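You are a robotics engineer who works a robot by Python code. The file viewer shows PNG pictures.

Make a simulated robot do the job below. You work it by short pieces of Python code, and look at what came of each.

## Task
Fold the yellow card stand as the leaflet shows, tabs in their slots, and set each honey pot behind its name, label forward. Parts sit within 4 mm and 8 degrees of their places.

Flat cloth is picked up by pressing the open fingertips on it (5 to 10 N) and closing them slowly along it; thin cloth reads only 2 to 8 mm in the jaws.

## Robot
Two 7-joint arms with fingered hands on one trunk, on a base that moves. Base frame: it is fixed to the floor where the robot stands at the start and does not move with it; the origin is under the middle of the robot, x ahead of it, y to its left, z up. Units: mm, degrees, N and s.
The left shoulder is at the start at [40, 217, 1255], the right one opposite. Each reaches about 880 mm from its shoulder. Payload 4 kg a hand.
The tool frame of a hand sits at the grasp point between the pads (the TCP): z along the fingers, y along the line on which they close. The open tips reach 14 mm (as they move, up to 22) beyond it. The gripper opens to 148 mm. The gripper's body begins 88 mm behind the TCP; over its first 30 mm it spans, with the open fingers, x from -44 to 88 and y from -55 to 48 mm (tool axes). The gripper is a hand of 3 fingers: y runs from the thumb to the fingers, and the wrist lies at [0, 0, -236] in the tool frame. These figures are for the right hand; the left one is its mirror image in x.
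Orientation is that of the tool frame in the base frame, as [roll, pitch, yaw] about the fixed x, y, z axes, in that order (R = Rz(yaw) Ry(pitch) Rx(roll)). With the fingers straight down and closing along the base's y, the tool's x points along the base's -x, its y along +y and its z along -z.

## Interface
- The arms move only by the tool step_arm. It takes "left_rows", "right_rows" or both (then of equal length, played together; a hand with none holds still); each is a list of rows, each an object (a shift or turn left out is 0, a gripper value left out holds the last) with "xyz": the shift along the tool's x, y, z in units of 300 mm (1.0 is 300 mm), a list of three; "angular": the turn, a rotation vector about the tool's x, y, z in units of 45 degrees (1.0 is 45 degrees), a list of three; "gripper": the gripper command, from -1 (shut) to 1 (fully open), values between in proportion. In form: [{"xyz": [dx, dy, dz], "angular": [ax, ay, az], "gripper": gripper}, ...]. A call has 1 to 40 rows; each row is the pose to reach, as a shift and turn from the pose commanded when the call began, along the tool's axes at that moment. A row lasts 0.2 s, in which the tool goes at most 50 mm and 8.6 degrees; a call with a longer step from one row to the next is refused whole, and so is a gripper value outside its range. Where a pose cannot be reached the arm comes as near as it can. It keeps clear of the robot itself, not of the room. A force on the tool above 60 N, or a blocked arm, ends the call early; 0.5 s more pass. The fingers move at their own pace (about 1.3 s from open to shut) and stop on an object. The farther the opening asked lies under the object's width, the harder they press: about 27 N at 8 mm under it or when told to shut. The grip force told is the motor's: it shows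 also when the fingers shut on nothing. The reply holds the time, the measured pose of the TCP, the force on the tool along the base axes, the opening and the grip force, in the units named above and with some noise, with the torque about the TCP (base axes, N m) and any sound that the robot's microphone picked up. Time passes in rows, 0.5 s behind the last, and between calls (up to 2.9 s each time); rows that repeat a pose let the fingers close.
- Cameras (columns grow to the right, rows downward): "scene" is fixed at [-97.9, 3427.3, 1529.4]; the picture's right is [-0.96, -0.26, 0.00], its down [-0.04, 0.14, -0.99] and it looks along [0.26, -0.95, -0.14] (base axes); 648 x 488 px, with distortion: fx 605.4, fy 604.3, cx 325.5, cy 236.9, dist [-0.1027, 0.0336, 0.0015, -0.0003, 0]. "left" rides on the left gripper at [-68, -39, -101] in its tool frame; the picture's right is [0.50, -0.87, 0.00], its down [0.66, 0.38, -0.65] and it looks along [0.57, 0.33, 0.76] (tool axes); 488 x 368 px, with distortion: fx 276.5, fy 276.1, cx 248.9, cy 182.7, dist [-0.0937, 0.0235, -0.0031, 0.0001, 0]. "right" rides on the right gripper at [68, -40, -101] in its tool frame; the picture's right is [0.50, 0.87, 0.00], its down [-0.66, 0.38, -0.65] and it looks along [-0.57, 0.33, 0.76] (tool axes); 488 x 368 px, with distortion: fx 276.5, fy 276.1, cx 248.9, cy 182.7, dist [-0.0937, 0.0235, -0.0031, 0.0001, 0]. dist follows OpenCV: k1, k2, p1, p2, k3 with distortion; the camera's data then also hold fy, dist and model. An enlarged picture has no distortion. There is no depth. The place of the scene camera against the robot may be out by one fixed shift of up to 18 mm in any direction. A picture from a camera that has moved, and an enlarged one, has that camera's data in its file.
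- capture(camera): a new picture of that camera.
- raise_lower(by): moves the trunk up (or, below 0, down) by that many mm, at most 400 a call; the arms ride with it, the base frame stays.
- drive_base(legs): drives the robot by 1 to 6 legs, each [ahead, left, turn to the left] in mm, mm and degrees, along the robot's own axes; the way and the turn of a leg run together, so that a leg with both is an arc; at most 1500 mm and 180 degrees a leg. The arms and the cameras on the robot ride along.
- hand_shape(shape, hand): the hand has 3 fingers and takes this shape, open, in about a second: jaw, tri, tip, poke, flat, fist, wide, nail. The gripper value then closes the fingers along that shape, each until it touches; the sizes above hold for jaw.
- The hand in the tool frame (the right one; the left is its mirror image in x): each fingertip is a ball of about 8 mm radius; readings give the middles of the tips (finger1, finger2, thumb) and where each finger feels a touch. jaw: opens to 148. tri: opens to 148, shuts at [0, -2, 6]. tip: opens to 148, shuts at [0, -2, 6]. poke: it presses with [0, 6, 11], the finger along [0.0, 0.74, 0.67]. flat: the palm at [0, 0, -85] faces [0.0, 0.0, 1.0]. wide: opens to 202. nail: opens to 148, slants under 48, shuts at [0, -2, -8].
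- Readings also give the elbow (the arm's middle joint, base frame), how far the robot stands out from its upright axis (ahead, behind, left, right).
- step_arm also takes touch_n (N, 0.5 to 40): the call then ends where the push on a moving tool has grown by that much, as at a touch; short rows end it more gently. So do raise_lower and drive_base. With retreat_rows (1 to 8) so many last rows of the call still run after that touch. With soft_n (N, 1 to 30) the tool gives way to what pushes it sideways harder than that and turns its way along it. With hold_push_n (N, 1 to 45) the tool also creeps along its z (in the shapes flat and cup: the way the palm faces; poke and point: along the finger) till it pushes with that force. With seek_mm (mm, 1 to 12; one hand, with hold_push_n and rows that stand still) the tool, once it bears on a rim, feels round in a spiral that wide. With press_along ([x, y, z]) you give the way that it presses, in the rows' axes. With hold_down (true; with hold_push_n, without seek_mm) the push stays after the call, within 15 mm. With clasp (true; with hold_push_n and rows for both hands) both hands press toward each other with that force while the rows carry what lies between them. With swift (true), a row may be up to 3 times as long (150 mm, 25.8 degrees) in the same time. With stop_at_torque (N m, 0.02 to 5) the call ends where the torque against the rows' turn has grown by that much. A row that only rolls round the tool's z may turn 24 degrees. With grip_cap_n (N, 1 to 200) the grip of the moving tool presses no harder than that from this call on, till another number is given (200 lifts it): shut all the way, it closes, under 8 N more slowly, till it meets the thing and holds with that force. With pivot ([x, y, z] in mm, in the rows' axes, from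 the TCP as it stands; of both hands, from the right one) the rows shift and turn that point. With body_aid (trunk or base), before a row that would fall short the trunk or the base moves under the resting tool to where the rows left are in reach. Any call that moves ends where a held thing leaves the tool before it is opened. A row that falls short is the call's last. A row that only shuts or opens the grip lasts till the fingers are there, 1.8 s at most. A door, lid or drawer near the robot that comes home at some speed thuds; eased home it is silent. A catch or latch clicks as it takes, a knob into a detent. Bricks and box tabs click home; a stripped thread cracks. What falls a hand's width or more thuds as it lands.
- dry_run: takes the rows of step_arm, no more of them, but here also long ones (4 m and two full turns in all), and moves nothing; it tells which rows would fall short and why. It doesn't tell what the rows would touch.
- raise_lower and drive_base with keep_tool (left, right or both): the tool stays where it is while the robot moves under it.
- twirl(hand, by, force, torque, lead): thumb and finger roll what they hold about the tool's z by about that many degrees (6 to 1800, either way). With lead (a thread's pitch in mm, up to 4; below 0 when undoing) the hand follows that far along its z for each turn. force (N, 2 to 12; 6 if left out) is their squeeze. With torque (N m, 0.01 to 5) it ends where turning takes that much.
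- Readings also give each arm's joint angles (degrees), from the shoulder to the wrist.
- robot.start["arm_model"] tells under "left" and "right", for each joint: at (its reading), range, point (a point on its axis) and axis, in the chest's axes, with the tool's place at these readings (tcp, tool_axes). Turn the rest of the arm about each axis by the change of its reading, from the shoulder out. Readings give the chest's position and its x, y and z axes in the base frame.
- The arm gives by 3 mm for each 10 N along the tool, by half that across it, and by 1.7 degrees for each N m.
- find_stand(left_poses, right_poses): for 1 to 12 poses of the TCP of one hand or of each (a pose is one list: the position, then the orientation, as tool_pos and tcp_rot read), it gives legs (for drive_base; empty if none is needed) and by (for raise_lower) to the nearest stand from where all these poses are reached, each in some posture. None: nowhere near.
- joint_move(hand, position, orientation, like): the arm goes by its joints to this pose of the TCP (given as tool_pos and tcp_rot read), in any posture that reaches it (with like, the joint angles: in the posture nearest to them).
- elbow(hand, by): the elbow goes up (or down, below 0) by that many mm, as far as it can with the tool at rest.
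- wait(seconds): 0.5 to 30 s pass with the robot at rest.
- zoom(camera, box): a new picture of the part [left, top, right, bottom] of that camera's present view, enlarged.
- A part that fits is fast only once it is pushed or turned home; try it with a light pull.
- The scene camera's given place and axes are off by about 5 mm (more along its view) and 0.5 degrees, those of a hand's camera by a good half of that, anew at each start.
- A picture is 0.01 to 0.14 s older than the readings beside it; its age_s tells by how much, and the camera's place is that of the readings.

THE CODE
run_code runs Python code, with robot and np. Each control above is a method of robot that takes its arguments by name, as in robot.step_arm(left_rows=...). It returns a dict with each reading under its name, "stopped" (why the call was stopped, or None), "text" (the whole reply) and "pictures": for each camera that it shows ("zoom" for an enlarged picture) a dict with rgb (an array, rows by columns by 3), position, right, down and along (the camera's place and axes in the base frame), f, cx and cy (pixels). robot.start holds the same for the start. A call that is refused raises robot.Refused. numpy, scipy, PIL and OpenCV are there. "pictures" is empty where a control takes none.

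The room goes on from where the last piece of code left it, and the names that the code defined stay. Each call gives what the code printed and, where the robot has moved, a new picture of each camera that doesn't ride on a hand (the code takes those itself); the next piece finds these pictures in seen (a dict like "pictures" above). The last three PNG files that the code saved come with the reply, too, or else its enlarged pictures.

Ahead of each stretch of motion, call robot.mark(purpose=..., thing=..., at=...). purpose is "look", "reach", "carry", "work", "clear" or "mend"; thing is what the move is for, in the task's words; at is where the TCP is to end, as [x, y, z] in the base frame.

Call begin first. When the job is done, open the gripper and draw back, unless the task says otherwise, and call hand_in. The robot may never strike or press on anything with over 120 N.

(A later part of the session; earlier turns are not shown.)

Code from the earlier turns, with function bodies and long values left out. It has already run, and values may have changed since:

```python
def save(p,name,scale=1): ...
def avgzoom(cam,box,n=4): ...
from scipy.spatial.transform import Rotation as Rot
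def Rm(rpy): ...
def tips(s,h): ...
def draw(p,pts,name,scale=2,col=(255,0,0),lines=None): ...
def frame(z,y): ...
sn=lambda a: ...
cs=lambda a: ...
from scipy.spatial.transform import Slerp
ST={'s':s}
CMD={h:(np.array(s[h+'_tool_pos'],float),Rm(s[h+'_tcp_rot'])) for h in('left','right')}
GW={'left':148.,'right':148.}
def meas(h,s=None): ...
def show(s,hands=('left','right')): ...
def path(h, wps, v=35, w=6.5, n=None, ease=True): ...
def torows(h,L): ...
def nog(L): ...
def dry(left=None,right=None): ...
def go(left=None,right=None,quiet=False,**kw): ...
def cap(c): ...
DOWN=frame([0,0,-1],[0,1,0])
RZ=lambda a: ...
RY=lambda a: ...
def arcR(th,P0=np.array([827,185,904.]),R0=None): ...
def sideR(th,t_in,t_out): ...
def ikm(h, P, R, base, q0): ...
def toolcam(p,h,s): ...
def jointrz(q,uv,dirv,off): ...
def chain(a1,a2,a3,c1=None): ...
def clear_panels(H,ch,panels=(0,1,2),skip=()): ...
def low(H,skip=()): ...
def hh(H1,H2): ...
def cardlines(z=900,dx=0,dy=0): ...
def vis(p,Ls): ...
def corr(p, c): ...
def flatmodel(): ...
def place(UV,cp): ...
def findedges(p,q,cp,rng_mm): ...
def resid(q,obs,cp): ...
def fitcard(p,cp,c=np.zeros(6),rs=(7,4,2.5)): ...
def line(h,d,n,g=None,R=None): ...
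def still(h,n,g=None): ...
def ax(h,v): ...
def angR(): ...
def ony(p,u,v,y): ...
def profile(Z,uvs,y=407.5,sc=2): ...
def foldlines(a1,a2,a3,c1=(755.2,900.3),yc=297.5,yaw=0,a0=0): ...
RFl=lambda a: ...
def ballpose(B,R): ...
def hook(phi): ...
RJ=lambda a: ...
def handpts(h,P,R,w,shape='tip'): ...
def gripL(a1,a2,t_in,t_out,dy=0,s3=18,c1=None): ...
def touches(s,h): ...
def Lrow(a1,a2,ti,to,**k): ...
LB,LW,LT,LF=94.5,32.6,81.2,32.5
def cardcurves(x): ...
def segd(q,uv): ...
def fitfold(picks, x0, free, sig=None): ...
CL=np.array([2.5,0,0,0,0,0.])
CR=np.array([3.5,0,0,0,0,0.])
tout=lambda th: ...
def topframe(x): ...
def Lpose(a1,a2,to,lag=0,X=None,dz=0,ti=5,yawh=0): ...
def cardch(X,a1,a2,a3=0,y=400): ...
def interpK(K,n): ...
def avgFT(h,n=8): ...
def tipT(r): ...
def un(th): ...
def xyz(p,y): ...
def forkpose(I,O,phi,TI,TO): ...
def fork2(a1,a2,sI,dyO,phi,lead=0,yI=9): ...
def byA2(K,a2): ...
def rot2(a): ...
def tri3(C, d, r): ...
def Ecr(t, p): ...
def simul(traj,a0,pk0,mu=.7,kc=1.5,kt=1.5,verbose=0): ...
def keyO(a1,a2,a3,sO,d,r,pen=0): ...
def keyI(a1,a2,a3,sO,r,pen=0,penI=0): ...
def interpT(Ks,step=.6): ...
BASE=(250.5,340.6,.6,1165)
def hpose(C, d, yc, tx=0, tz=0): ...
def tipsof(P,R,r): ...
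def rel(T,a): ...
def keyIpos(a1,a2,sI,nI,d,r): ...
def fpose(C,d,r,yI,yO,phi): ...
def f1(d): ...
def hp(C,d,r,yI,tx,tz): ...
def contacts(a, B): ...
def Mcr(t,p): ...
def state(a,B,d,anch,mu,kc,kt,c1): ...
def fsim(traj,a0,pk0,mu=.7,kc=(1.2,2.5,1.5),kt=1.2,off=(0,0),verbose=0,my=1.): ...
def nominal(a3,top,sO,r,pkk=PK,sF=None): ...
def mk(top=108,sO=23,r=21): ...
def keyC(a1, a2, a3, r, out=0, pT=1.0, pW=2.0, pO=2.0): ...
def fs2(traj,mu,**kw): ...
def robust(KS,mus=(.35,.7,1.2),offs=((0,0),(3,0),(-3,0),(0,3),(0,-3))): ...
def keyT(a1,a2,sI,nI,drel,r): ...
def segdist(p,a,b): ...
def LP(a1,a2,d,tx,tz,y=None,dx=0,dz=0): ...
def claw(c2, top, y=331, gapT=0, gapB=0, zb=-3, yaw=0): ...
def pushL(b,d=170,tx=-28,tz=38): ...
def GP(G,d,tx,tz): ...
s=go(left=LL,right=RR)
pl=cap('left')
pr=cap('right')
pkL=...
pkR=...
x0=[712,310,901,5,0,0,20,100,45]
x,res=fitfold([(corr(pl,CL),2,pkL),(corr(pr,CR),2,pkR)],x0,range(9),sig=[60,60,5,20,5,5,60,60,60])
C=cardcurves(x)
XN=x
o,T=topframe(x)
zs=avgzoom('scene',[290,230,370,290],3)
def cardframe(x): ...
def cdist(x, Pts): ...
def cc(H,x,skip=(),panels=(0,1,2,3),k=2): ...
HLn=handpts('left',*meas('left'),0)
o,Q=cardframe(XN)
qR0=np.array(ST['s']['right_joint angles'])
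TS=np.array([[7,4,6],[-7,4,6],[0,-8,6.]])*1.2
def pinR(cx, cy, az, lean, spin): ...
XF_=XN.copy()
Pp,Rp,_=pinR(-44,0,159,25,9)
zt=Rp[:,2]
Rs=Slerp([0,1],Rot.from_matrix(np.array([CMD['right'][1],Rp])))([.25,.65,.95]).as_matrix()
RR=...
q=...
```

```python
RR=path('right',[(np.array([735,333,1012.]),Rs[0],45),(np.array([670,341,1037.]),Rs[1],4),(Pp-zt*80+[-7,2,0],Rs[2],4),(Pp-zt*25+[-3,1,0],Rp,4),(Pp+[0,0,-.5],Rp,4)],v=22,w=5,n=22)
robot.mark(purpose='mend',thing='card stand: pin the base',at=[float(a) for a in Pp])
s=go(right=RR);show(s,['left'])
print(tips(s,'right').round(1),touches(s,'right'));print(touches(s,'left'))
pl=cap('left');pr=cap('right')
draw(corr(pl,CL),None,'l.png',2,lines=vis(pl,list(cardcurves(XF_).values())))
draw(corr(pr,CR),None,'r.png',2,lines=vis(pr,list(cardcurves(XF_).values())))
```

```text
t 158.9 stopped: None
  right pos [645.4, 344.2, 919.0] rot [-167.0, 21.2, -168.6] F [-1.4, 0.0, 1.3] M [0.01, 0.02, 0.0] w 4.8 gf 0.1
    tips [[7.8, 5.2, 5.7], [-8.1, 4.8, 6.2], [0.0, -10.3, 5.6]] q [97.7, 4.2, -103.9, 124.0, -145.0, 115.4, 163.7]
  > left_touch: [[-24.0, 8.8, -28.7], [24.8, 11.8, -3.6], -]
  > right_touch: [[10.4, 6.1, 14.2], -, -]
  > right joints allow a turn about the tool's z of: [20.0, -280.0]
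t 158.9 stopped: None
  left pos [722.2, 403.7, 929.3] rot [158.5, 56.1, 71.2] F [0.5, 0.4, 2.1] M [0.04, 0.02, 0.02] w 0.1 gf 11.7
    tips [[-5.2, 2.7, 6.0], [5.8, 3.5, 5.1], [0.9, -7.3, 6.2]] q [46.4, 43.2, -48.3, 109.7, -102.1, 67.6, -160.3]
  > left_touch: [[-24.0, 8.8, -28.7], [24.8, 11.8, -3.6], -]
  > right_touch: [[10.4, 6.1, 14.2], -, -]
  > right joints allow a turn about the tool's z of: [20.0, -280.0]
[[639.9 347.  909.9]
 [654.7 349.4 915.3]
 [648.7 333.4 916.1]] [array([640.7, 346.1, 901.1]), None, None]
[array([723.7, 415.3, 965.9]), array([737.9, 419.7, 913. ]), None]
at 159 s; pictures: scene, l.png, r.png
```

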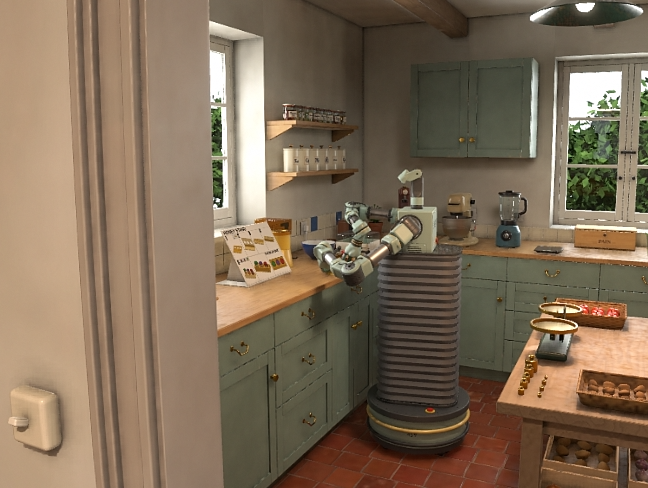

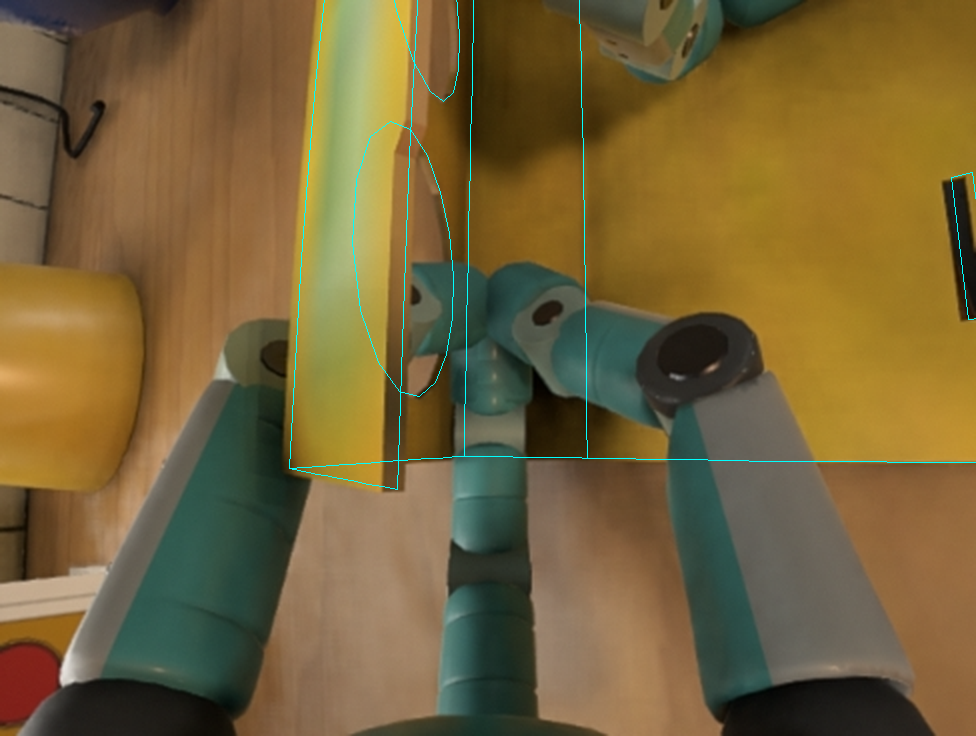

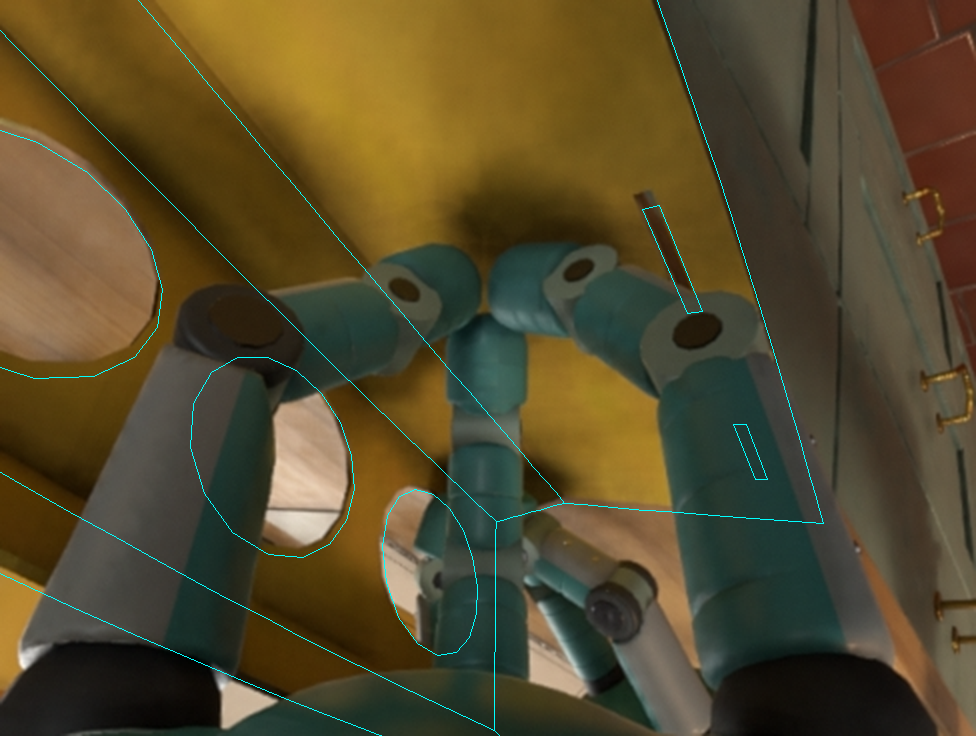

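```python
def hpts2(h,P,R,w):
    nm,Pt,r=handpts(h,P,R,w);r=np.array([7.5 if n_[-1]=='2' else 8.5 if n_[-1]=='1' else q for n_,q in zip(nm,r)]);return nm,Pt,r
def feas(H,X,rest=(45,55),a3=47):
    best=None
    for a1 in range(6,100,3):
        for a2 in range(35,115,3):
            e=(a1-rest[0])**2+(a2-rest[1])**2
            if best and e>=best[0]: continue
            x=X.copy();x[6:]=a1,a2,a3;D=(cdist(x,H[1])-H[2][:,None])
            if D.min()<-.5: continue
            o,T=topframe(x);n_=((H[1]-o)@T)[:,2];nm=np.array(H[0])
            # the knuckle of finger1 stays outside, the other two fingers inside
            if n_[nm=='fB1'][0]<0 and n_[nm=='fA2'].min()>0 and n_[nm=='th2'].min()>0 and n_[nm=='fA1'].min()>-3: best=(e,a1,a2,a1+a2)
    return best
X0_=XF_.copy();X0_[2]=901;X0_[4]=0
XT=np.array([762,298,901,0,0,0,45,55,47.])
PL0,RL0=meas('left');hk=np.array([12,88,0.])
def cardat(v): x=X0_*(1-v)+XT*v;return x
def Lat(v,dz,d,tx,tz,dx=0):
    o,Q=cardframe(cardat(v));o0,Q0=cardframe(X0_);G=PL0+RL0@np.array([0,0,6.]);G=G+(o+Q@(hk+[dx,0,0]))-(o0+Q0@hk)+[0,0,dz]
    R=hpose((0,0),d,0,tx,tz)[1];return G-R@np.array([0,0,6.]),R,None
q=np.array(ST['s']['left_joint angles'])
for a in((0,0,163,-7,30),(.5,3,157,-7,29),(1,8,150,-7,28),(1,20,135,-4,20),(1,30,120,0,12),(1,34,110,2,8)):
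    P,R,_=Lat(*a);q,e,el=ikm('left',P,R,BASE,q);print(a,P.round(0),q.round(0),round(e,1),feas(hpts2('left',P,R,0),cardat(a[0])),low(handpts('left',P,R,0))[0])
```

```text
(0, 0, 163, -7, 30) [722. 404. 929.] [  45.   43.  -47.  109. -100.   66. -163.] 0.0 None ('fA1', 11.6)
(0.5, 3, 157, -7, 29) [748. 394. 932.] [  47.   40.  -48.  103.  -99.   68. -160.] 0.0 None ('fA1', 12.8)
(1, 8, 150, -7, 28) [772. 382. 937.] [  49.   36.  -48.   97.  -99.   69. -156.] 0.0 None ('fA0', 14.2)
(1, 20, 135, -4, 20) [773. 382. 948.] [  46.   35.  -43.   93.  -91.   70. -151.] 0.0 (313, 33, 68, 101) ('fA0', 13.7)
(1, 30, 120, 0, 12) [773. 382. 957.] [  44.   32.  -40.   87.  -82.   75. -148.] 0.0 (1, 45, 56, 101) ('fA0', 14.1)
(1, 34, 110, 2, 8) [773. 382. 961.] [  44.   31.  -40.   83.  -79.   78. -144.] 0.0 (1, 45, 56, 101) ('fA0', 14.9)
at 159 s; pictures: none, as the robot has not moved
```

```python
CMD['left']=(PL0,RL0)
PR0,RR0=CMD['right'];o0,Q0=cardframe(X0_);PRc=Q0.T@(PR0-o0);RRc=Q0.T@RR0
LL=[];RR=[];n_=14
for i in range(0,n_+1):
    v=i/n_;v=v-.6*np.sin(2*np.pi*v)/(2*np.pi);o,Q=cardframe(cardat(v))
    RR.append((o+Q@PRc+[0,0,-1.7],Q@RRc,None));LL.append(Lat(v,6*v,163-10*v,-7,30-2*v))
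LL[0]=(PL0,RL0,None)
sv=CMD['left'];CMD['left']=LL[-1][:2]
L2_=nog(path('left',[Lat(1,20,135,-4,20),Lat(1,32,115,1,10)],n=8));CMD['left']=sv
LL+=L2_;RR+=[(RR[-1][0]+[0,0,-1],RR[-1][1],None)]*len(L2_)
print(RR[-1][0],min(hh(handpts('left',a[0],a[1],0),handpts('right',b[0],b[1],4))[0] for a,b in zip(LL,RR)))
robot.mark(purpose='mend',thing='card stand: slide it back to its place',at=[float(a) for a in RR[-1][0]])
s=go(left=LL,right=RR)
print(tips(s,'right').round(1),touches(s,'right'));print(tips(s,'left').round(1),touches(s,'left'))
pl=cap('left');pr=cap('right');XP=XT.copy();XP[6:]=45,58,47
draw(corr(pl,CL),None,'l.png',2,lines=vis(pl,list(cardcurves(XP).values())));save(pl,'l2.png',2)
draw(corr(pr,CR),None,'r.png',2,lines=vis(pr,list(cardcurves(XP).values())))
```

```text
[724.23 298.05 915.33] 36.3
t 164.0 stopped: None
  left pos [773.7, 382.2, 961.1] rot [-106.6, 53.9, 165.2] F [0.5, 0.2, 0.8] M [0.01, 0.01, -0.03] w 0.1 gf 11.3
    tips [[-5.2, 2.7, 6.0], [5.8, 3.5, 5.1], [0.9, -7.3, 6.2]] q [44.8, 31.8, -40.8, 85.1, -79.5, 75.5, -146.0]
  right pos [724.8, 298.8, 918.4] rot [-167.4, 21.5, -148.0] F [0.2, 0.6, 8.1] M [-0.03, 0.03, 0.01] w 4.5 gf 0.2
    tips [[7.6, 3.7, 4.8], [-9.1, 4.7, 5.6], [0.0, -10.3, 5.6]] q [98.0, 20.3, -106.2, 121.4, -144.6, 96.1, 137.4]
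  > right_touch: [[9.4, 3.5, 12.6], -, -]
  > left joints allow a turn about the tool's z of: [20.0, -360.0]
  > right joints allow a turn about the tool's z of: [50.0, -350.0]
[[719.2 298.3 910.5]
 [732.2 307.4 915.7]
 [731.8 289.9 915.4]] [array([721.1, 297.3, 902.8]), None, None]
[[778.8 375.7 962.8]
 [773.2 378.3 953.6]
 [767.1 375.7 963.5]] None
at 164 s; pictures: scene, l.png, l2.png, r.png
```

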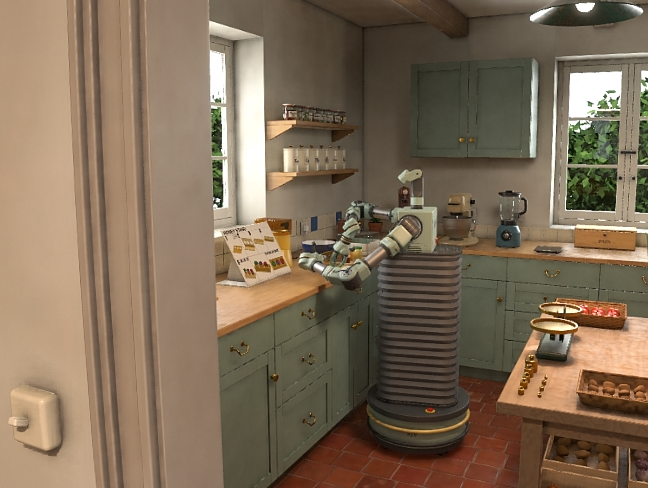

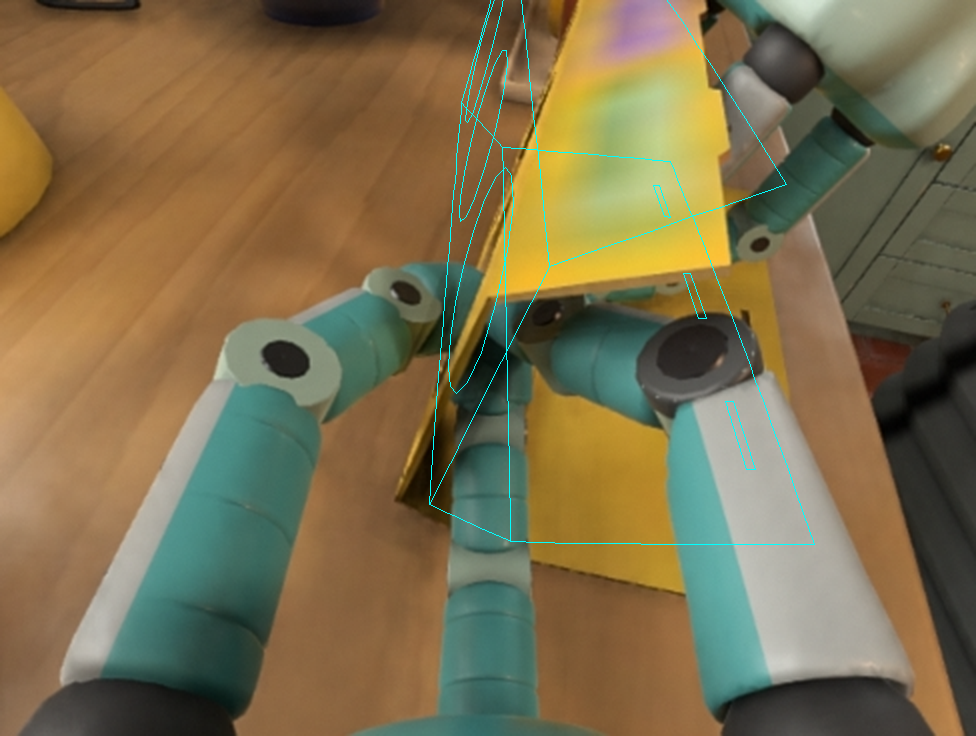

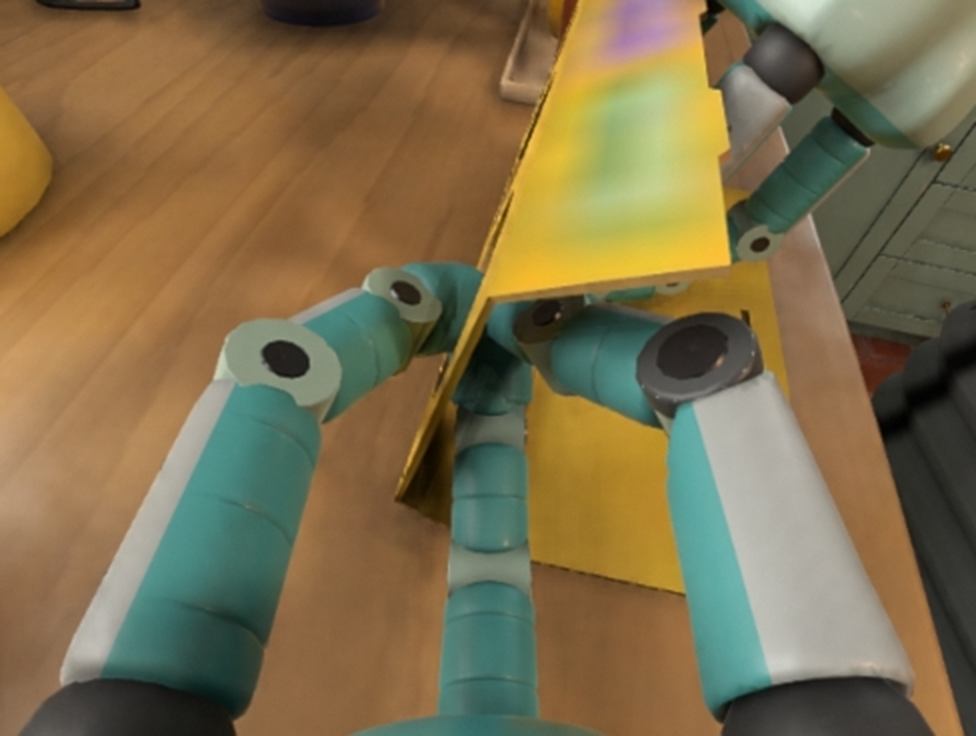

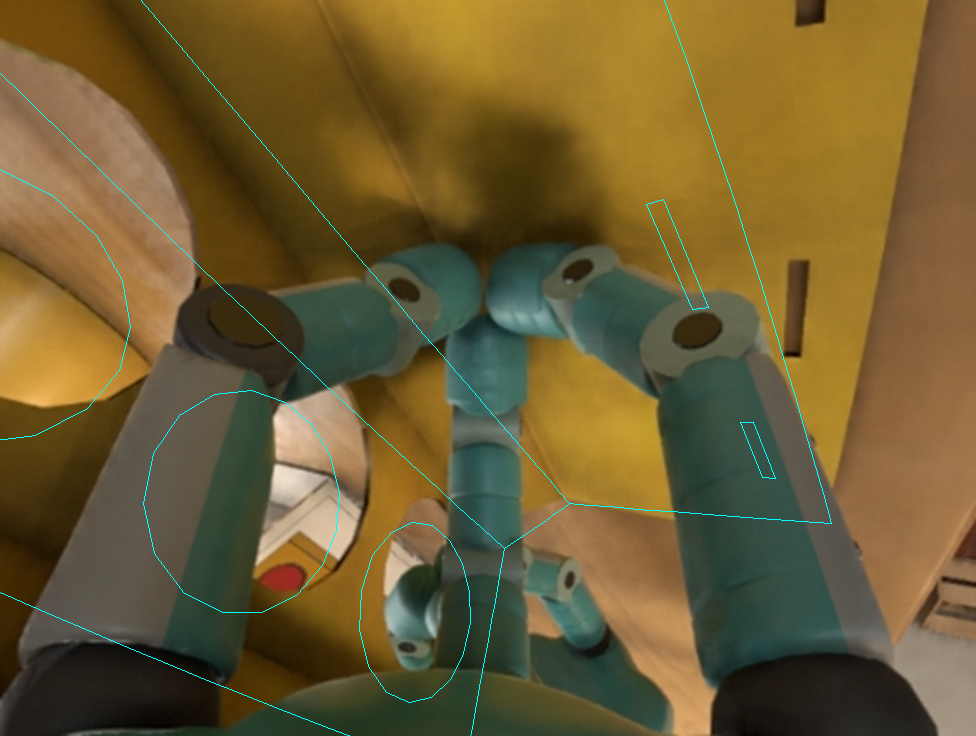

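```python
LO=pl;RO=pr
pkL=[('c3+fL',488,300),('c3',580,3),('fL+c4',730,268),('c4',704,50),('c2+tL',397,499),('wL',445,523),('bL',535,564),('bL',680,593),('c0',767,265),('c0',788,395),('sM',744,312)]
pkR=[('c0',926,5),('c0',838,480),('c1',318,5),('c1',430,225),('c1',530,440),('sR',810,24),('sM',798,261),('sM',793,356),('bL',590,508),('bL',660,521),('hR',10,45),('hR',150,135),('hR',196,270),('hR',60,406),('hM',345,387),('hM',370,470),('hM',315,585),('hL',425,499),('hL',384,540),('c2',90,50)]
x,res=fitfold([(corr(pl,CL),2,pkL),(corr(pr,CR),2,pkR)],[740,310,901,-20,0,0,40,60,47],range(9),sig=[60,60,2,20,1,1,60,60,60]);print(x.round(1),res.round(1))
C=cardcurves(x);print({k:(C[k][-1].round(1).tolist(),C[k][0].round(1).tolist()) for k in('c0','c1','c2','c3','c4')})
XO=x
draw(corr(pl,CL),None,'l.png',2,lines=vis(pl,list(cardcurves(x).values())))
draw(corr(pr,CR),None,'r.png',2,lines=vis(pr,list(cardcurves(x).values())))
o,T=topframe(x)
print('L tips in top frame',((tips(s,'left')-o)@T).round(1))
o,Q=cardframe(x);print('R tips card frame',((tips(s,'right')-o)@Q).round(1))
print(cc(handpts('left',*meas('left'),0),x,k=4),cc(handpts('right',*meas('right'),4),x,k=4,panels=(1,2,3)))
```

```text
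[741.9 301.1 899.8 -12.6   0.4   0.4  30.1  73.9  52. ] [ 4.3  2.8  6.7  0.1 -4.2 -2.5  1.  -0.7 -2.6 -6.  -3.7 -0.9 -0.8 -0.6
  0.2 -1.2 -2.3 -3.3  0.6  1.3  0.2  1.3 -0.4 -0.5  0.2  2.1 -2.4  0.4
  0.3 -0.4 -1.4 -0.2  4.6 24.8  0.  -0.1 -0.6  0.4  0.4  0.4 -0.2  0.2
  0.1]
{'c0': ([673.7, 429.1, 899.8], [625.6, 214.4, 898.4]), 'c1': ([765.9, 408.4, 900.5], [717.9, 193.7, 899.1]), 'c2': ([793.3, 402.2, 917.0], [745.2, 187.5, 915.7]), 'c3': ([773.5, 406.1, 995.7], [725.5, 191.4, 994.3]), 'c4': ([744.4, 412.5, 1008.7], [696.4, 197.8, 1007.3])}
L tips in top frame [[46.6 81.3 -3.3]
 [39.2 82.5  4.8]
 [50.1 78.7  7.6]]
R tips card frame [[-21.6  -7.6  10.8]
 [-10.8   4.2  15.9]
 [ -7.4 -13.   15.7]]
[(0.3, 'fA2', 2), (2.2, 'fA1', 2), (2.3, 'fB2', 2), (3.5, 'th2', 2)] [(-6.3, 'palm', 3), (-2.9, 'th0', 3), (8.0, 'th2', 1), (9.0, 'fB0', 3)]
at 164 s; pictures: l.png, r.png
```

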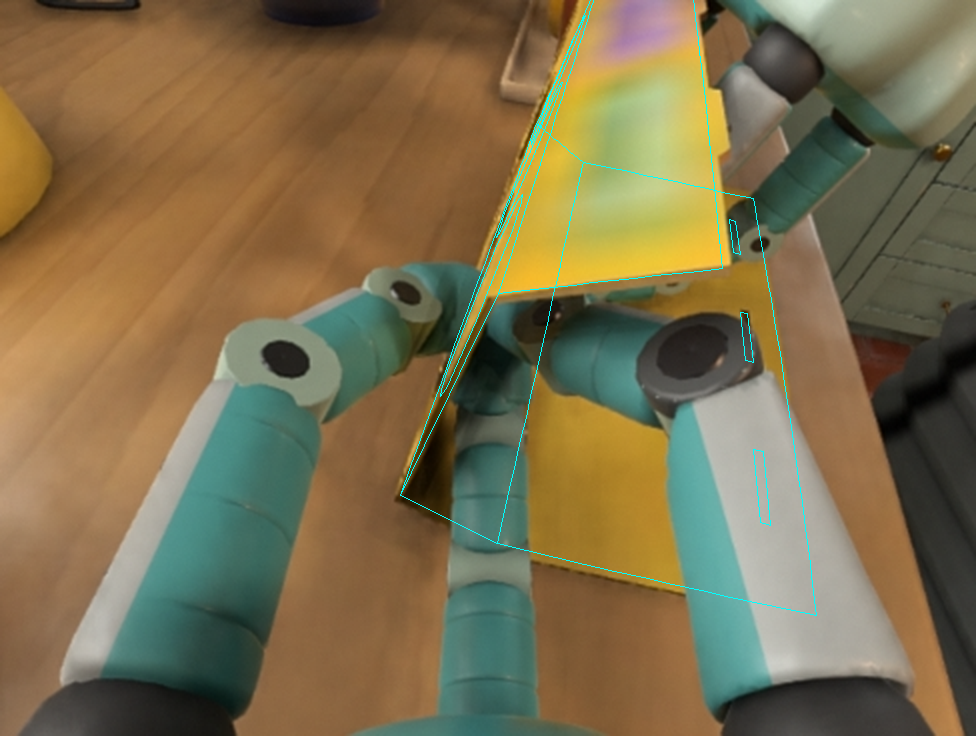

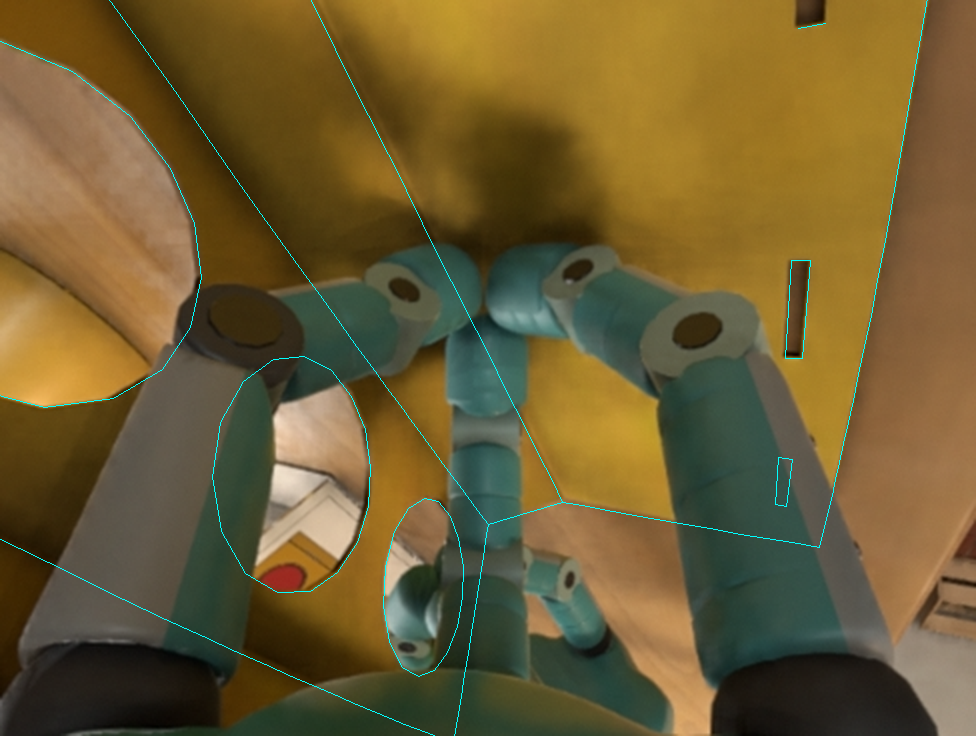

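```python
o,T=topframe(XO);P0,R0_=CMD['left']
robot.mark(purpose='clear',thing='card stand: unhook the top',at=[float(a) for a in P0])
s=go(left=[(P0+T[:,2]*1.,R0_,24.),(P0+T[:,2]*2.,R0_,36.),(P0+T[:,2]*2.,R0_,36.)],grip_cap_n=200)
print(((tips(s,'left')-o)@T).round(1),touches(s,'left'))
pl=cap('left');pr=cap('right')
draw(corr(pl,CL),None,'l.png',2,lines=vis(pl,list(cardcurves(XO).values())))
draw(corr(pr,CR),None,'r.png',2,lines=vis(pr,list(cardcurves(XO).values())))
```

```text
t 165.2 stopped: None
  left pos [772.7, 382.9, 959.7] rot [-106.6, 54.0, 165.3] F [-0.2, 0.6, 0.4] M [-0.02, 0.01, -0.01] w 35.7 gf 0.1
    tips [[-23.1, 12.8, 5.7], [21.7, 13.1, 6.1], [0.6, -26.3, 6.4]] q [44.6, 31.9, -40.7, 85.4, -79.4, 75.4, -145.9]
  > right_touch: [[8.7, 4.1, 14.2], -, -]
  > left joints allow a turn about the tool's z of: [20.0, -360.0]
[[ 49.5  84.3 -21.9]
 [ 20.6  84.7  12.4]
 [ 63.2  74.1  20.5]] None
at 165 s; pictures: scene, l.png, r.png
```

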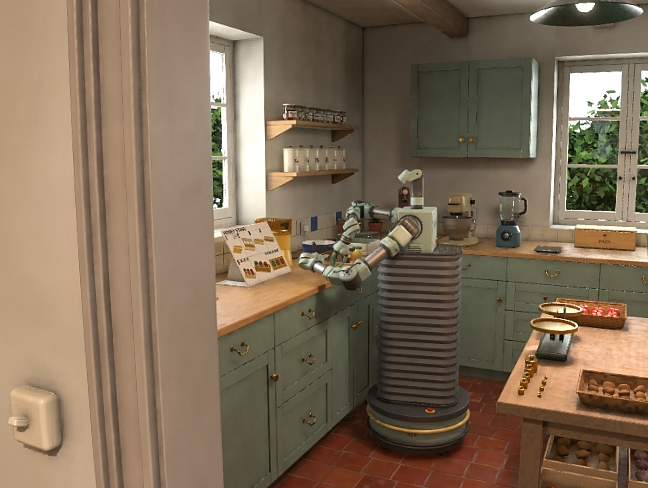

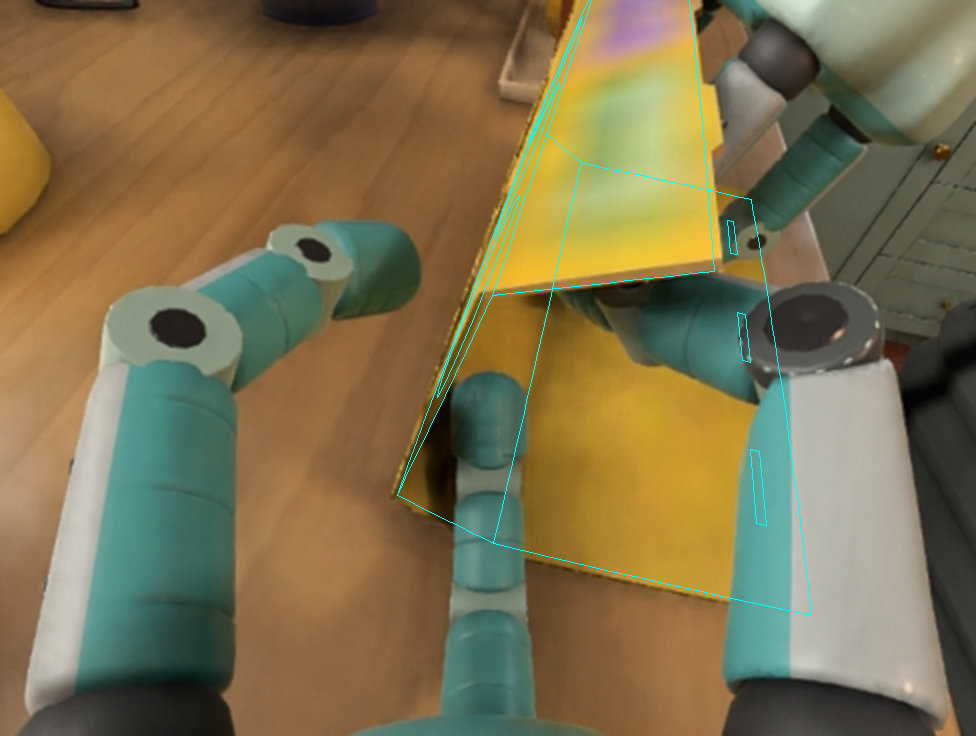

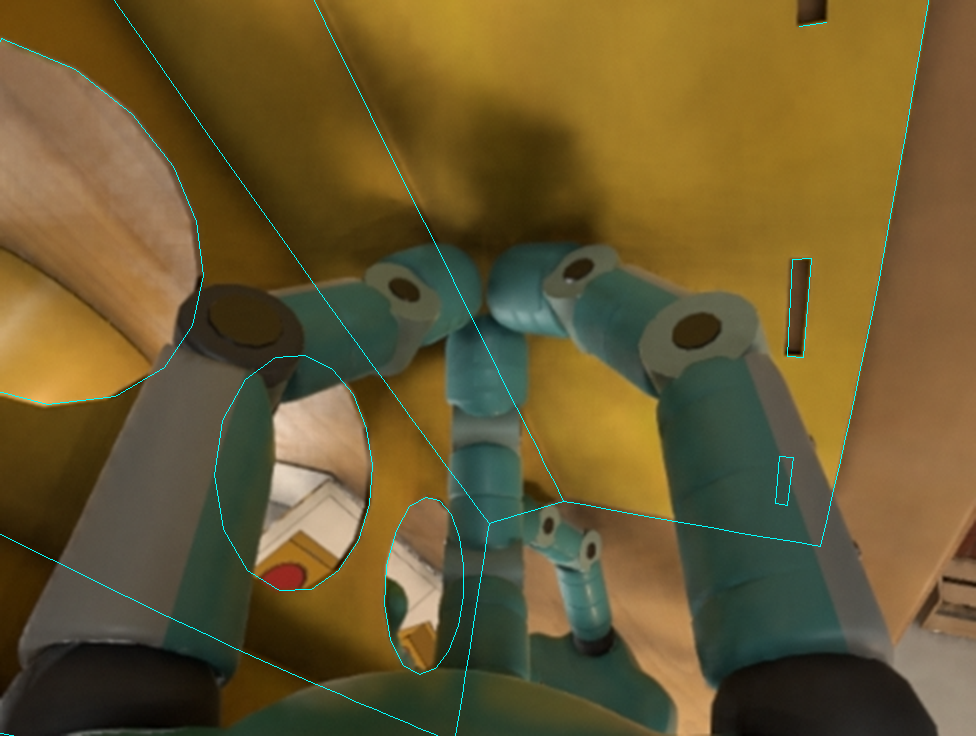

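```python
XO[2]=901;XO[4]=0;XO[5]=0
oC,QC=cardframe(XO)
def CW(p): return oC+QC@np.array(p,float)
T8=tipT(12.)
def Lball(p,d=158,tx=-20,tz=44,Q=None):
    R=(QC if Q is None else Q)@hpose((0,0),d,0,tx,tz)[1];return np.array(p,float)-R@T8[1],R,8.
Ph,Rh,_=Lball(CW([-66,92,8.]))
print(((tipsof(Ph,Rh,12)-oC)@QC).round(1))
P0,R0_=CMD['left'];ey=QC[:,1]
Rs=Slerp([0,1],Rot.from_matrix(np.array([R0_,Rh])))([.5,.95]).as_matrix()
LL=path('left',[(P0+ey*22,R0_,36),(P0+ey*48-QC[:,0]*4,R0_,36),(CW([-30,132,52]),Rs[0],18),(Ph+QC@[0,8,16],Rs[1],8),(Ph,Rh,8)],v=14,w=5,n=21)
q=np.array(ST['s']['left_joint angles']);HRn=handpts('right',*meas('right'),4)
for i,a in enumerate(LL):
    H=handpts('left',*a);q,e,el=ikm('left',a[0],a[1],BASE,q)
    print(i,a[0].round(0),round(a[2]),cc(H,XO,panels=(1,2,3),k=1),low(H)[0],hh(H,HRn)[0],q.round(0),round(e,1))
```

```text
[[-66.7  77.4  22.8]
 [-66.   92.    8. ]
 [-83.8  81.9  11.8]]
0 [773. 391. 959.] 36 [(5.8, 'fA2', 2)] ('fA0', 3.5) 33.7 [  44.   33.  -41.   84.  -79.   77. -147.] 0.0
1 [775. 399. 959.] 36 [(5.8, 'fA2', 2)] ('fA0', 3.5) 41.7 [  45.   33.  -40.   83.  -78.   78. -148.] 0.0
2 [776. 408. 959.] 36 [(6.6, 'fA2', 2)] ('fA0', 3.5) 50.2 [  45.   34.  -40.   83.  -78.   79. -150.] 0.0
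3 [777. 419. 959.] 36 [(11.9, 'fB2', 2)] ('fA0', 3.5) 61.2 [  45.   35.  -40.   82.  -77.   80. -151.] 0.0
4 [778. 429. 959.] 36 [(17.1, 'fB2', 2)] ('fA0', 3.5) 70.6 [  45.   36.  -40.   81.  -77.   82. -152.] 0.0
5 [777. 431. 959.] 35 [(17.5, 'fB2', 2)] ('fA0', 5.0) 72.9 [  46.   36.  -40.   81.  -78.   82. -154.] 0.0
6 [775. 433. 958.] 32 [(15.2, 'fB2', 2)] ('fA0', 7.5) 73.6 [  47.   37.  -41.   83.  -79.   82. -155.] 0.0
7 [770. 434. 958.] 29 [(12.3, 'fB2', 2)] ('fA0', 10.0) 73.9 [  47.   38.  -42.   85.  -81.   82. -156.] 0.0
8 [764. 435. 957.] 27 [(10.7, 'fB2', 2)] ('fA0', 12.7) 74.0 [  48.   39.  -43.   87.  -83.   82. -157.] 0.0
9 [757. 436. 956.] 24 [(12.5, 'fB2', 2)] ('fA0', 15.4) 74.3 [  48.   40.  -43.   90.  -85.   81. -157.] 0.0
10 [749. 436. 954.] 21 [(17.8, 'fB2', 2)] ('fA0', 18.1) 75.0 [  48.   41.  -44.   93.  -87.   80. -158.] 0.0
11 [742. 436. 953.] 18 [(23.9, 'fB2', 2)] ('fA0', 20.9) 73.8 [  49.   43.  -45.   96.  -90.   80. -158.] 0.0
12 [733. 435. 951.] 16 [(24.0, 'fB1', 3)] ('fA0', 23.3) 70.1 [  49.   44.  -46.  100.  -92.   79. -157.] 0.0
13 [723. 432. 950.] 15 [(21.0, 'fB1', 3)] ('fA1', 23.8) 65.5 [  49.   45.  -47.  104.  -95.   78. -156.] 0.0
14 [713. 428. 947.] 13 [(18.0, 'fB1', 3)] ('fA1', 23.7) 61.3 [  49.   45.  -48.  108.  -98.   77. -154.] 0.0
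15 [705. 423. 945.] 12 [(18.6, 'fB0', 3)] ('fA2', 22.2) 58.4 [  50.   46.  -49.  111. -101.   76. -153.] 0.0
16 [698. 418. 942.] 10 [(23.1, 'fB0', 3)] ('fA2', 20.2) 56.7 [  50.   46.  -50.  114. -105.   75. -151.] 0.0
17 [693. 414. 938.] 9 [(28.8, 'fB0', 3)] ('fA2', 17.7) 55.5 [  51.   46.  -51.  116. -108.   75. -150.] 0.0
18 [691. 410. 935.] 8 [(32.9, 'fB0', 3)] ('fA2', 14.8) 53.5 [  51.   45.  -52.  118. -111.   75. -150.] 0.0
19 [690. 407. 928.] 8 [(36.4, 'fB0', 3)] ('fA2', 8.2) 51.4 [  51.   45.  -53.  118. -113.   75. -150.] 0.0
20 [689. 403. 919.] 8 [(41.1, 'fB0', 3)] ('fA2', -0.1) 50.0 [  51.   45.  -54.  118. -114.   74. -150.] 0.0
at 165 s; pictures: none, as the robot has not moved
```

```python
Ph2=Ph+[0,0,-2.]
LL=path('left',[(P0+ey*22+[0,0,3],R0_,36),(P0+ey*48-QC[:,0]*5+[0,0,3],R0_,36),(CW([-30,132,52]),Rs[0],18),(Ph+QC@[0,8,18],Rs[1],8),(Ph+[0,0,5],Rh,8),(Ph2,Rh,8)],v=13,w=5.5,n=22)
robot.mark(purpose='reach',thing='card stand: hold the base',at=[float(a) for a in Ph2])
s=go(left=LL);show(s,['right'])
print(((tips(s,'left')-oC)@QC).round(1),touches(s,'left'))
pl=cap('left');pr=cap('right')
draw(corr(pl,CL),None,'l.png',2,lines=vis(pl,list(cardcurves(XO).values())));save(pl,'l2.png',2)
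draw(corr(pr,CR),None,'r.png',2,lines=vis(pr,list(cardcurves(XO).values())))
```

```text
t 170.2 stopped: None
  left pos [691.3, 402.9, 919.0] rot [163.0, 45.7, 74.1] F [0.5, 1.0, 2.7] M [0.0, -0.03, 0.05] w 7.9 gf 0.0
    tips [[-9.0, 6.2, 4.8], [7.9, 6.2, 4.1], [0.5, -12.5, 6.4]] q [51.0, 44.4, -53.9, 118.4, -114.5, 73.9, -149.6]
  > left_touch: [-, [14.8, 5.1, 10.2], -]
  > right_touch: [[9.2, 4.3, 14.3], -, -]
  > left joints allow a turn about the tool's z of: [20.0, -360.0]
t 170.2 stopped: None
  right pos [725.2, 299.1, 919.0] rot [-167.4, 21.7, -147.9] F [1.2, -1.4, 11.2] M [0.03, 0.01, 0.02] w 4.9 gf 0.0
    tips [[9.0, 5.4, 6.0], [-9.1, 4.7, 5.6], [0.0, -10.3, 5.6]] q [98.2, 20.4, -106.2, 121.3, -144.5, 96.1, 137.3]
  > left_touch: [-, [14.8, 5.1, 10.2], -]
  > right_touch: [[9.2, 4.3, 14.3], -, -]
  > left joints allow a turn about the tool's z of: [20.0, -360.0]
[[-64.7  79.6  22.5]
 [-64.2  91.9  10.9]
 [-82.   82.3  10.8]] [None, array([700.1, 405. , 902.6]), None]
at 170 s; pictures: scene, l.png, l2.png, r.png
```

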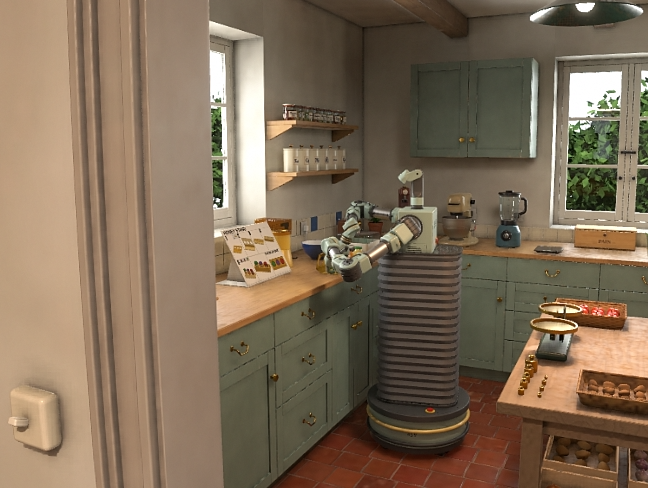

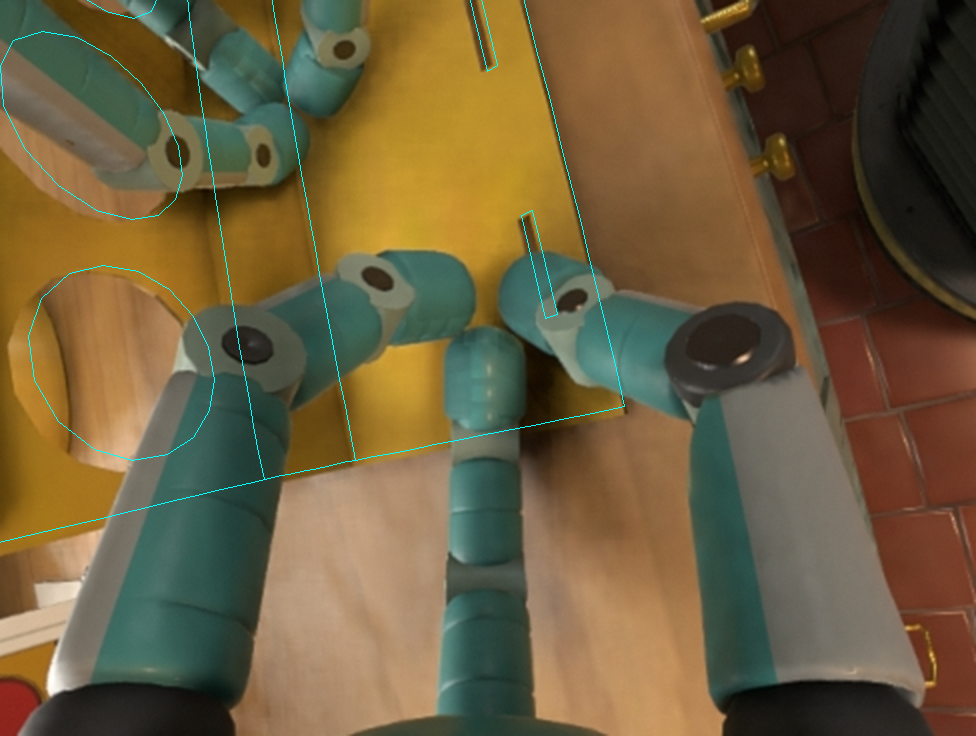

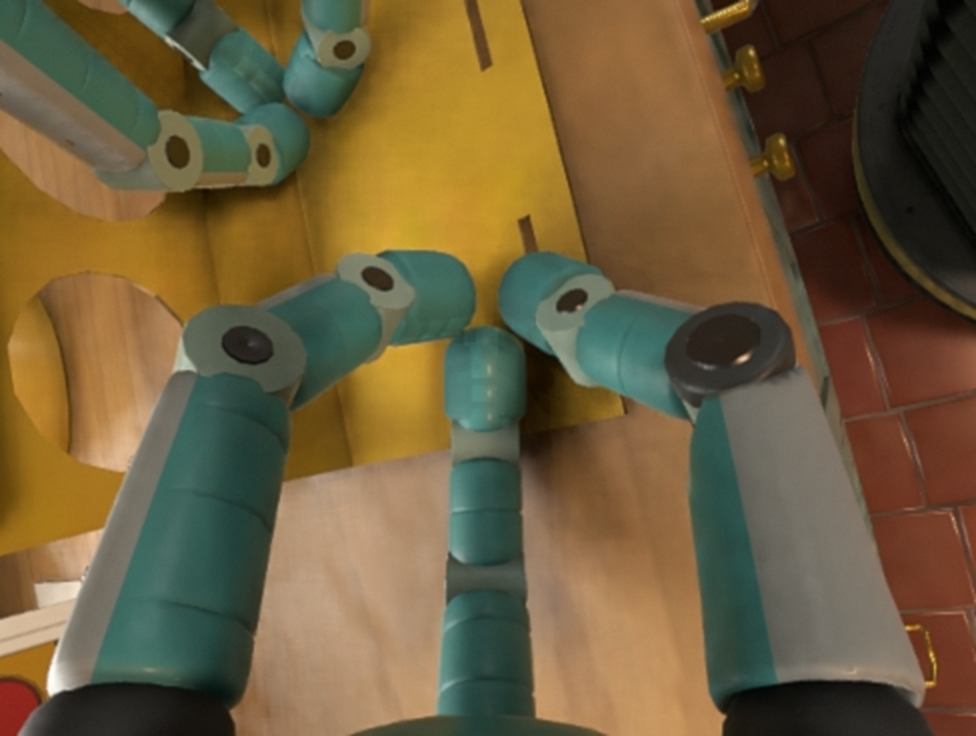

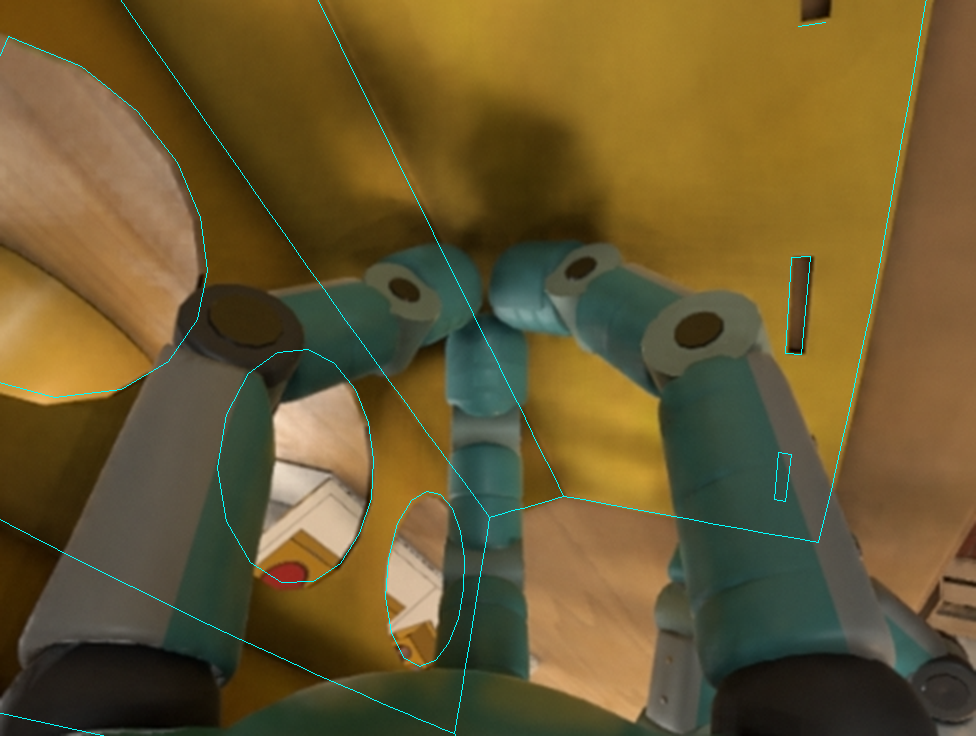

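```python
rR=46.;TR=np.array([[.866*rR,.5*rR,6],[-.866*rR,.5*rR,6],[0,-rR,6]]);wR=2*rR-16
def Rf1(p,lean):
    R=QC@RJ(lean);return CW(p)-R@TR[0],R,wR
P0,R0_=meas('right')[0]-[0,0,3],CMD['right'][1];CMD['right']=(P0,R0_);zt=R0_[:,2]
Pb,Rb_,_=Rf1([37,35,93],-14)
Rs=Slerp([0,1],Rot.from_matrix(np.array([R0_,Rb_])))([.1,.4,.8]).as_matrix()
RR=path('right',[(P0+[-12,2,14],R0_,4),(P0+[-38,8,70],Rs[0],4),(CW([-38,8,148]),Rs[1],25),(CW([50,28,143]),Rs[2],60),(Pb,Rb_,wR)],v=22,w=5,n=24)
Xf=XO.copy();Xf[6:]=41,55,46;Xg=XO.copy();Xg[6:]=36,66,52
HLn=handpts('left',*meas('left'),8);q=np.array(ST['s']['right_joint angles'])
def pop(H):
    d=np.hypot(H[1][:,0]-1043,H[1][:,1]-262);return round(float((np.hypot(np.maximum(d-85,0),np.maximum(H[1][:,2]-1165,0))-H[2]).min()))
for i,a in enumerate(RR):
    H=handpts('right',*a);q,e,el=ikm('right',a[0],a[1],BASE,q)
    print(i,a[0].round(0),round(a[2]),cc(H,Xf,panels=(1,2,3),k=1),cc(H,Xg,panels=(1,2,3),k=1)[0][0],hh(H,HLn)[0],pop(H),q.round(0),round(e,1))
```

```text
0 [718. 300. 923.] 4 [(11.2, 'palm', 3)] 1.7 45.9 224 [  99.   20. -106.  122. -144.   97.  138.] 0.0
1 [712. 301. 931.] 4 [(17.3, 'palm', 3)] 6.5 45.3 230 [  99.   19. -106.  123. -143.   98.  138.] 0.0
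2 [707. 302. 940.] 4 [(19.6, 'th0', 3)] 6.2 45.8 236 [ 100.   19. -104.  124. -142.   99.  138.] 0.0
3 [700. 303. 950.] 4 [(19.6, 'th0', 3)] 6.2 47.1 242 [ 101.   19. -103.  125. -140.  100.  138.] 0.0
4 [695. 304. 960.] 4 [(19.3, 'th0', 3)] 5.8 49.7 248 [ 102.   19. -102.  125. -138.  101.  138.] 0.0
5 [690. 305. 972.] 4 [(19.5, 'th0', 3)] 9.5 54.3 253 [ 103.   19. -101.  125. -135.  101.  137.] 0.0
6 [687. 307. 984.] 4 [(21.9, 'th1', 3)] 12.2 59.1 255 [ 105.   19.  -99.  125. -133.  102.  136.] 0.0
7 [688. 309. 998.] 7 [(21.1, 'th1', 3)] 11.7 63.0 254 [ 106.   19.  -97.  122. -129.  103.  134.] 0.0
8 [ 691.  311. 1015.] 12 [(19.0, 'th1', 3)] 11.1 68.1 249 [ 107.   19.  -95.  119. -124.  104.  130.] 0.0
9 [ 696.  314. 1033.] 17 [(17.5, 'th2', 3)] 13.1 73.2 242 [ 108.   19.  -94.  114. -120.  105.  126.] 0.0
10 [ 702.  317. 1046.] 21 [(17.9, 'th2', 3)] 20.4 78.3 234 [ 109.   19.  -93.  110. -117.  106.  122.] 0.0
11 [ 709.  317. 1049.] 27 [(15.6, 'th2', 3)] 21.9 79.8 225 [ 109.   18.  -93.  106. -114.  106.  119.] 0.0
12 [ 720.  317. 1049.] 32 [(11.8, 'th2', 3)] 22.5 81.5 211 [ 108.   18.  -93.  101. -112.  107.  115.] 0.0
13 [ 736.  317. 1048.] 38 [(15.1, 'fB2', 3)] 23.1 86.4 193 [ 108.   17.  -94.   95. -111.  108.  111.] 0.0
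14 [ 754.  317. 1047.] 44 [(13.5, 'fA2', 3)] 18.6 87.9 171 [ 107.   16.  -95.   88. -109.  109.  105.] 0.0
15 [ 771.  317. 1047.] 50 [(9.6, 'fA2', 3)] 20.7 91.1 149 [ 107.   14.  -96.   81. -107.  110.  100.] 0.0
16 [ 786.  317. 1045.] 55 [(13.2, 'fA2', 3)] 26.0 95.1 129 [ 106.   12.  -97.   74. -106.  112.   94.] 0.0
17 [ 797.  317. 1044.] 60 [(18.2, 'fA2', 3)] 29.8 98.4 114 [ 106.   10.  -98.   67. -105.  114.   90.] 0.0
18 [ 805.  317. 1040.] 63 [(20.1, 'fA2', 3)] 30.3 100.0 102 [ 105.    8.  -99.   62. -104.  115.   86.] 0.0
19 [ 812.  317. 1033.] 66 [(18.5, 'fA2', 3)] 27.1 99.7 92 [ 104.    7. -100.   58. -104.  116.   83.] 0.0
20 [ 818.  317. 1023.] 69 [(14.6, 'fA2', 3)] 21.6 98.5 80 [ 103.    6. -101.   54. -103.  117.   81.] 0.0
21 [ 823.  317. 1012.] 71 [(9.5, 'fA2', 2)] 16.8 97.3 65 [ 102.    4. -102.   50. -103.  117.   78.] 0.0
22 [ 827.  317. 1000.] 74 [(7.7, 'fA2', 2)] 14.9 96.4 50 [ 101.    3. -103.   46. -103.  118.   76.] 0.0
23 [831. 317. 989.] 76 [(9.0, 'fA2', 2)] 15.1 96.1 36 [  99.    1. -104.   42. -103.  119.   73.] 0.0
at 170 s; pictures: none, as the robot has not moved
```

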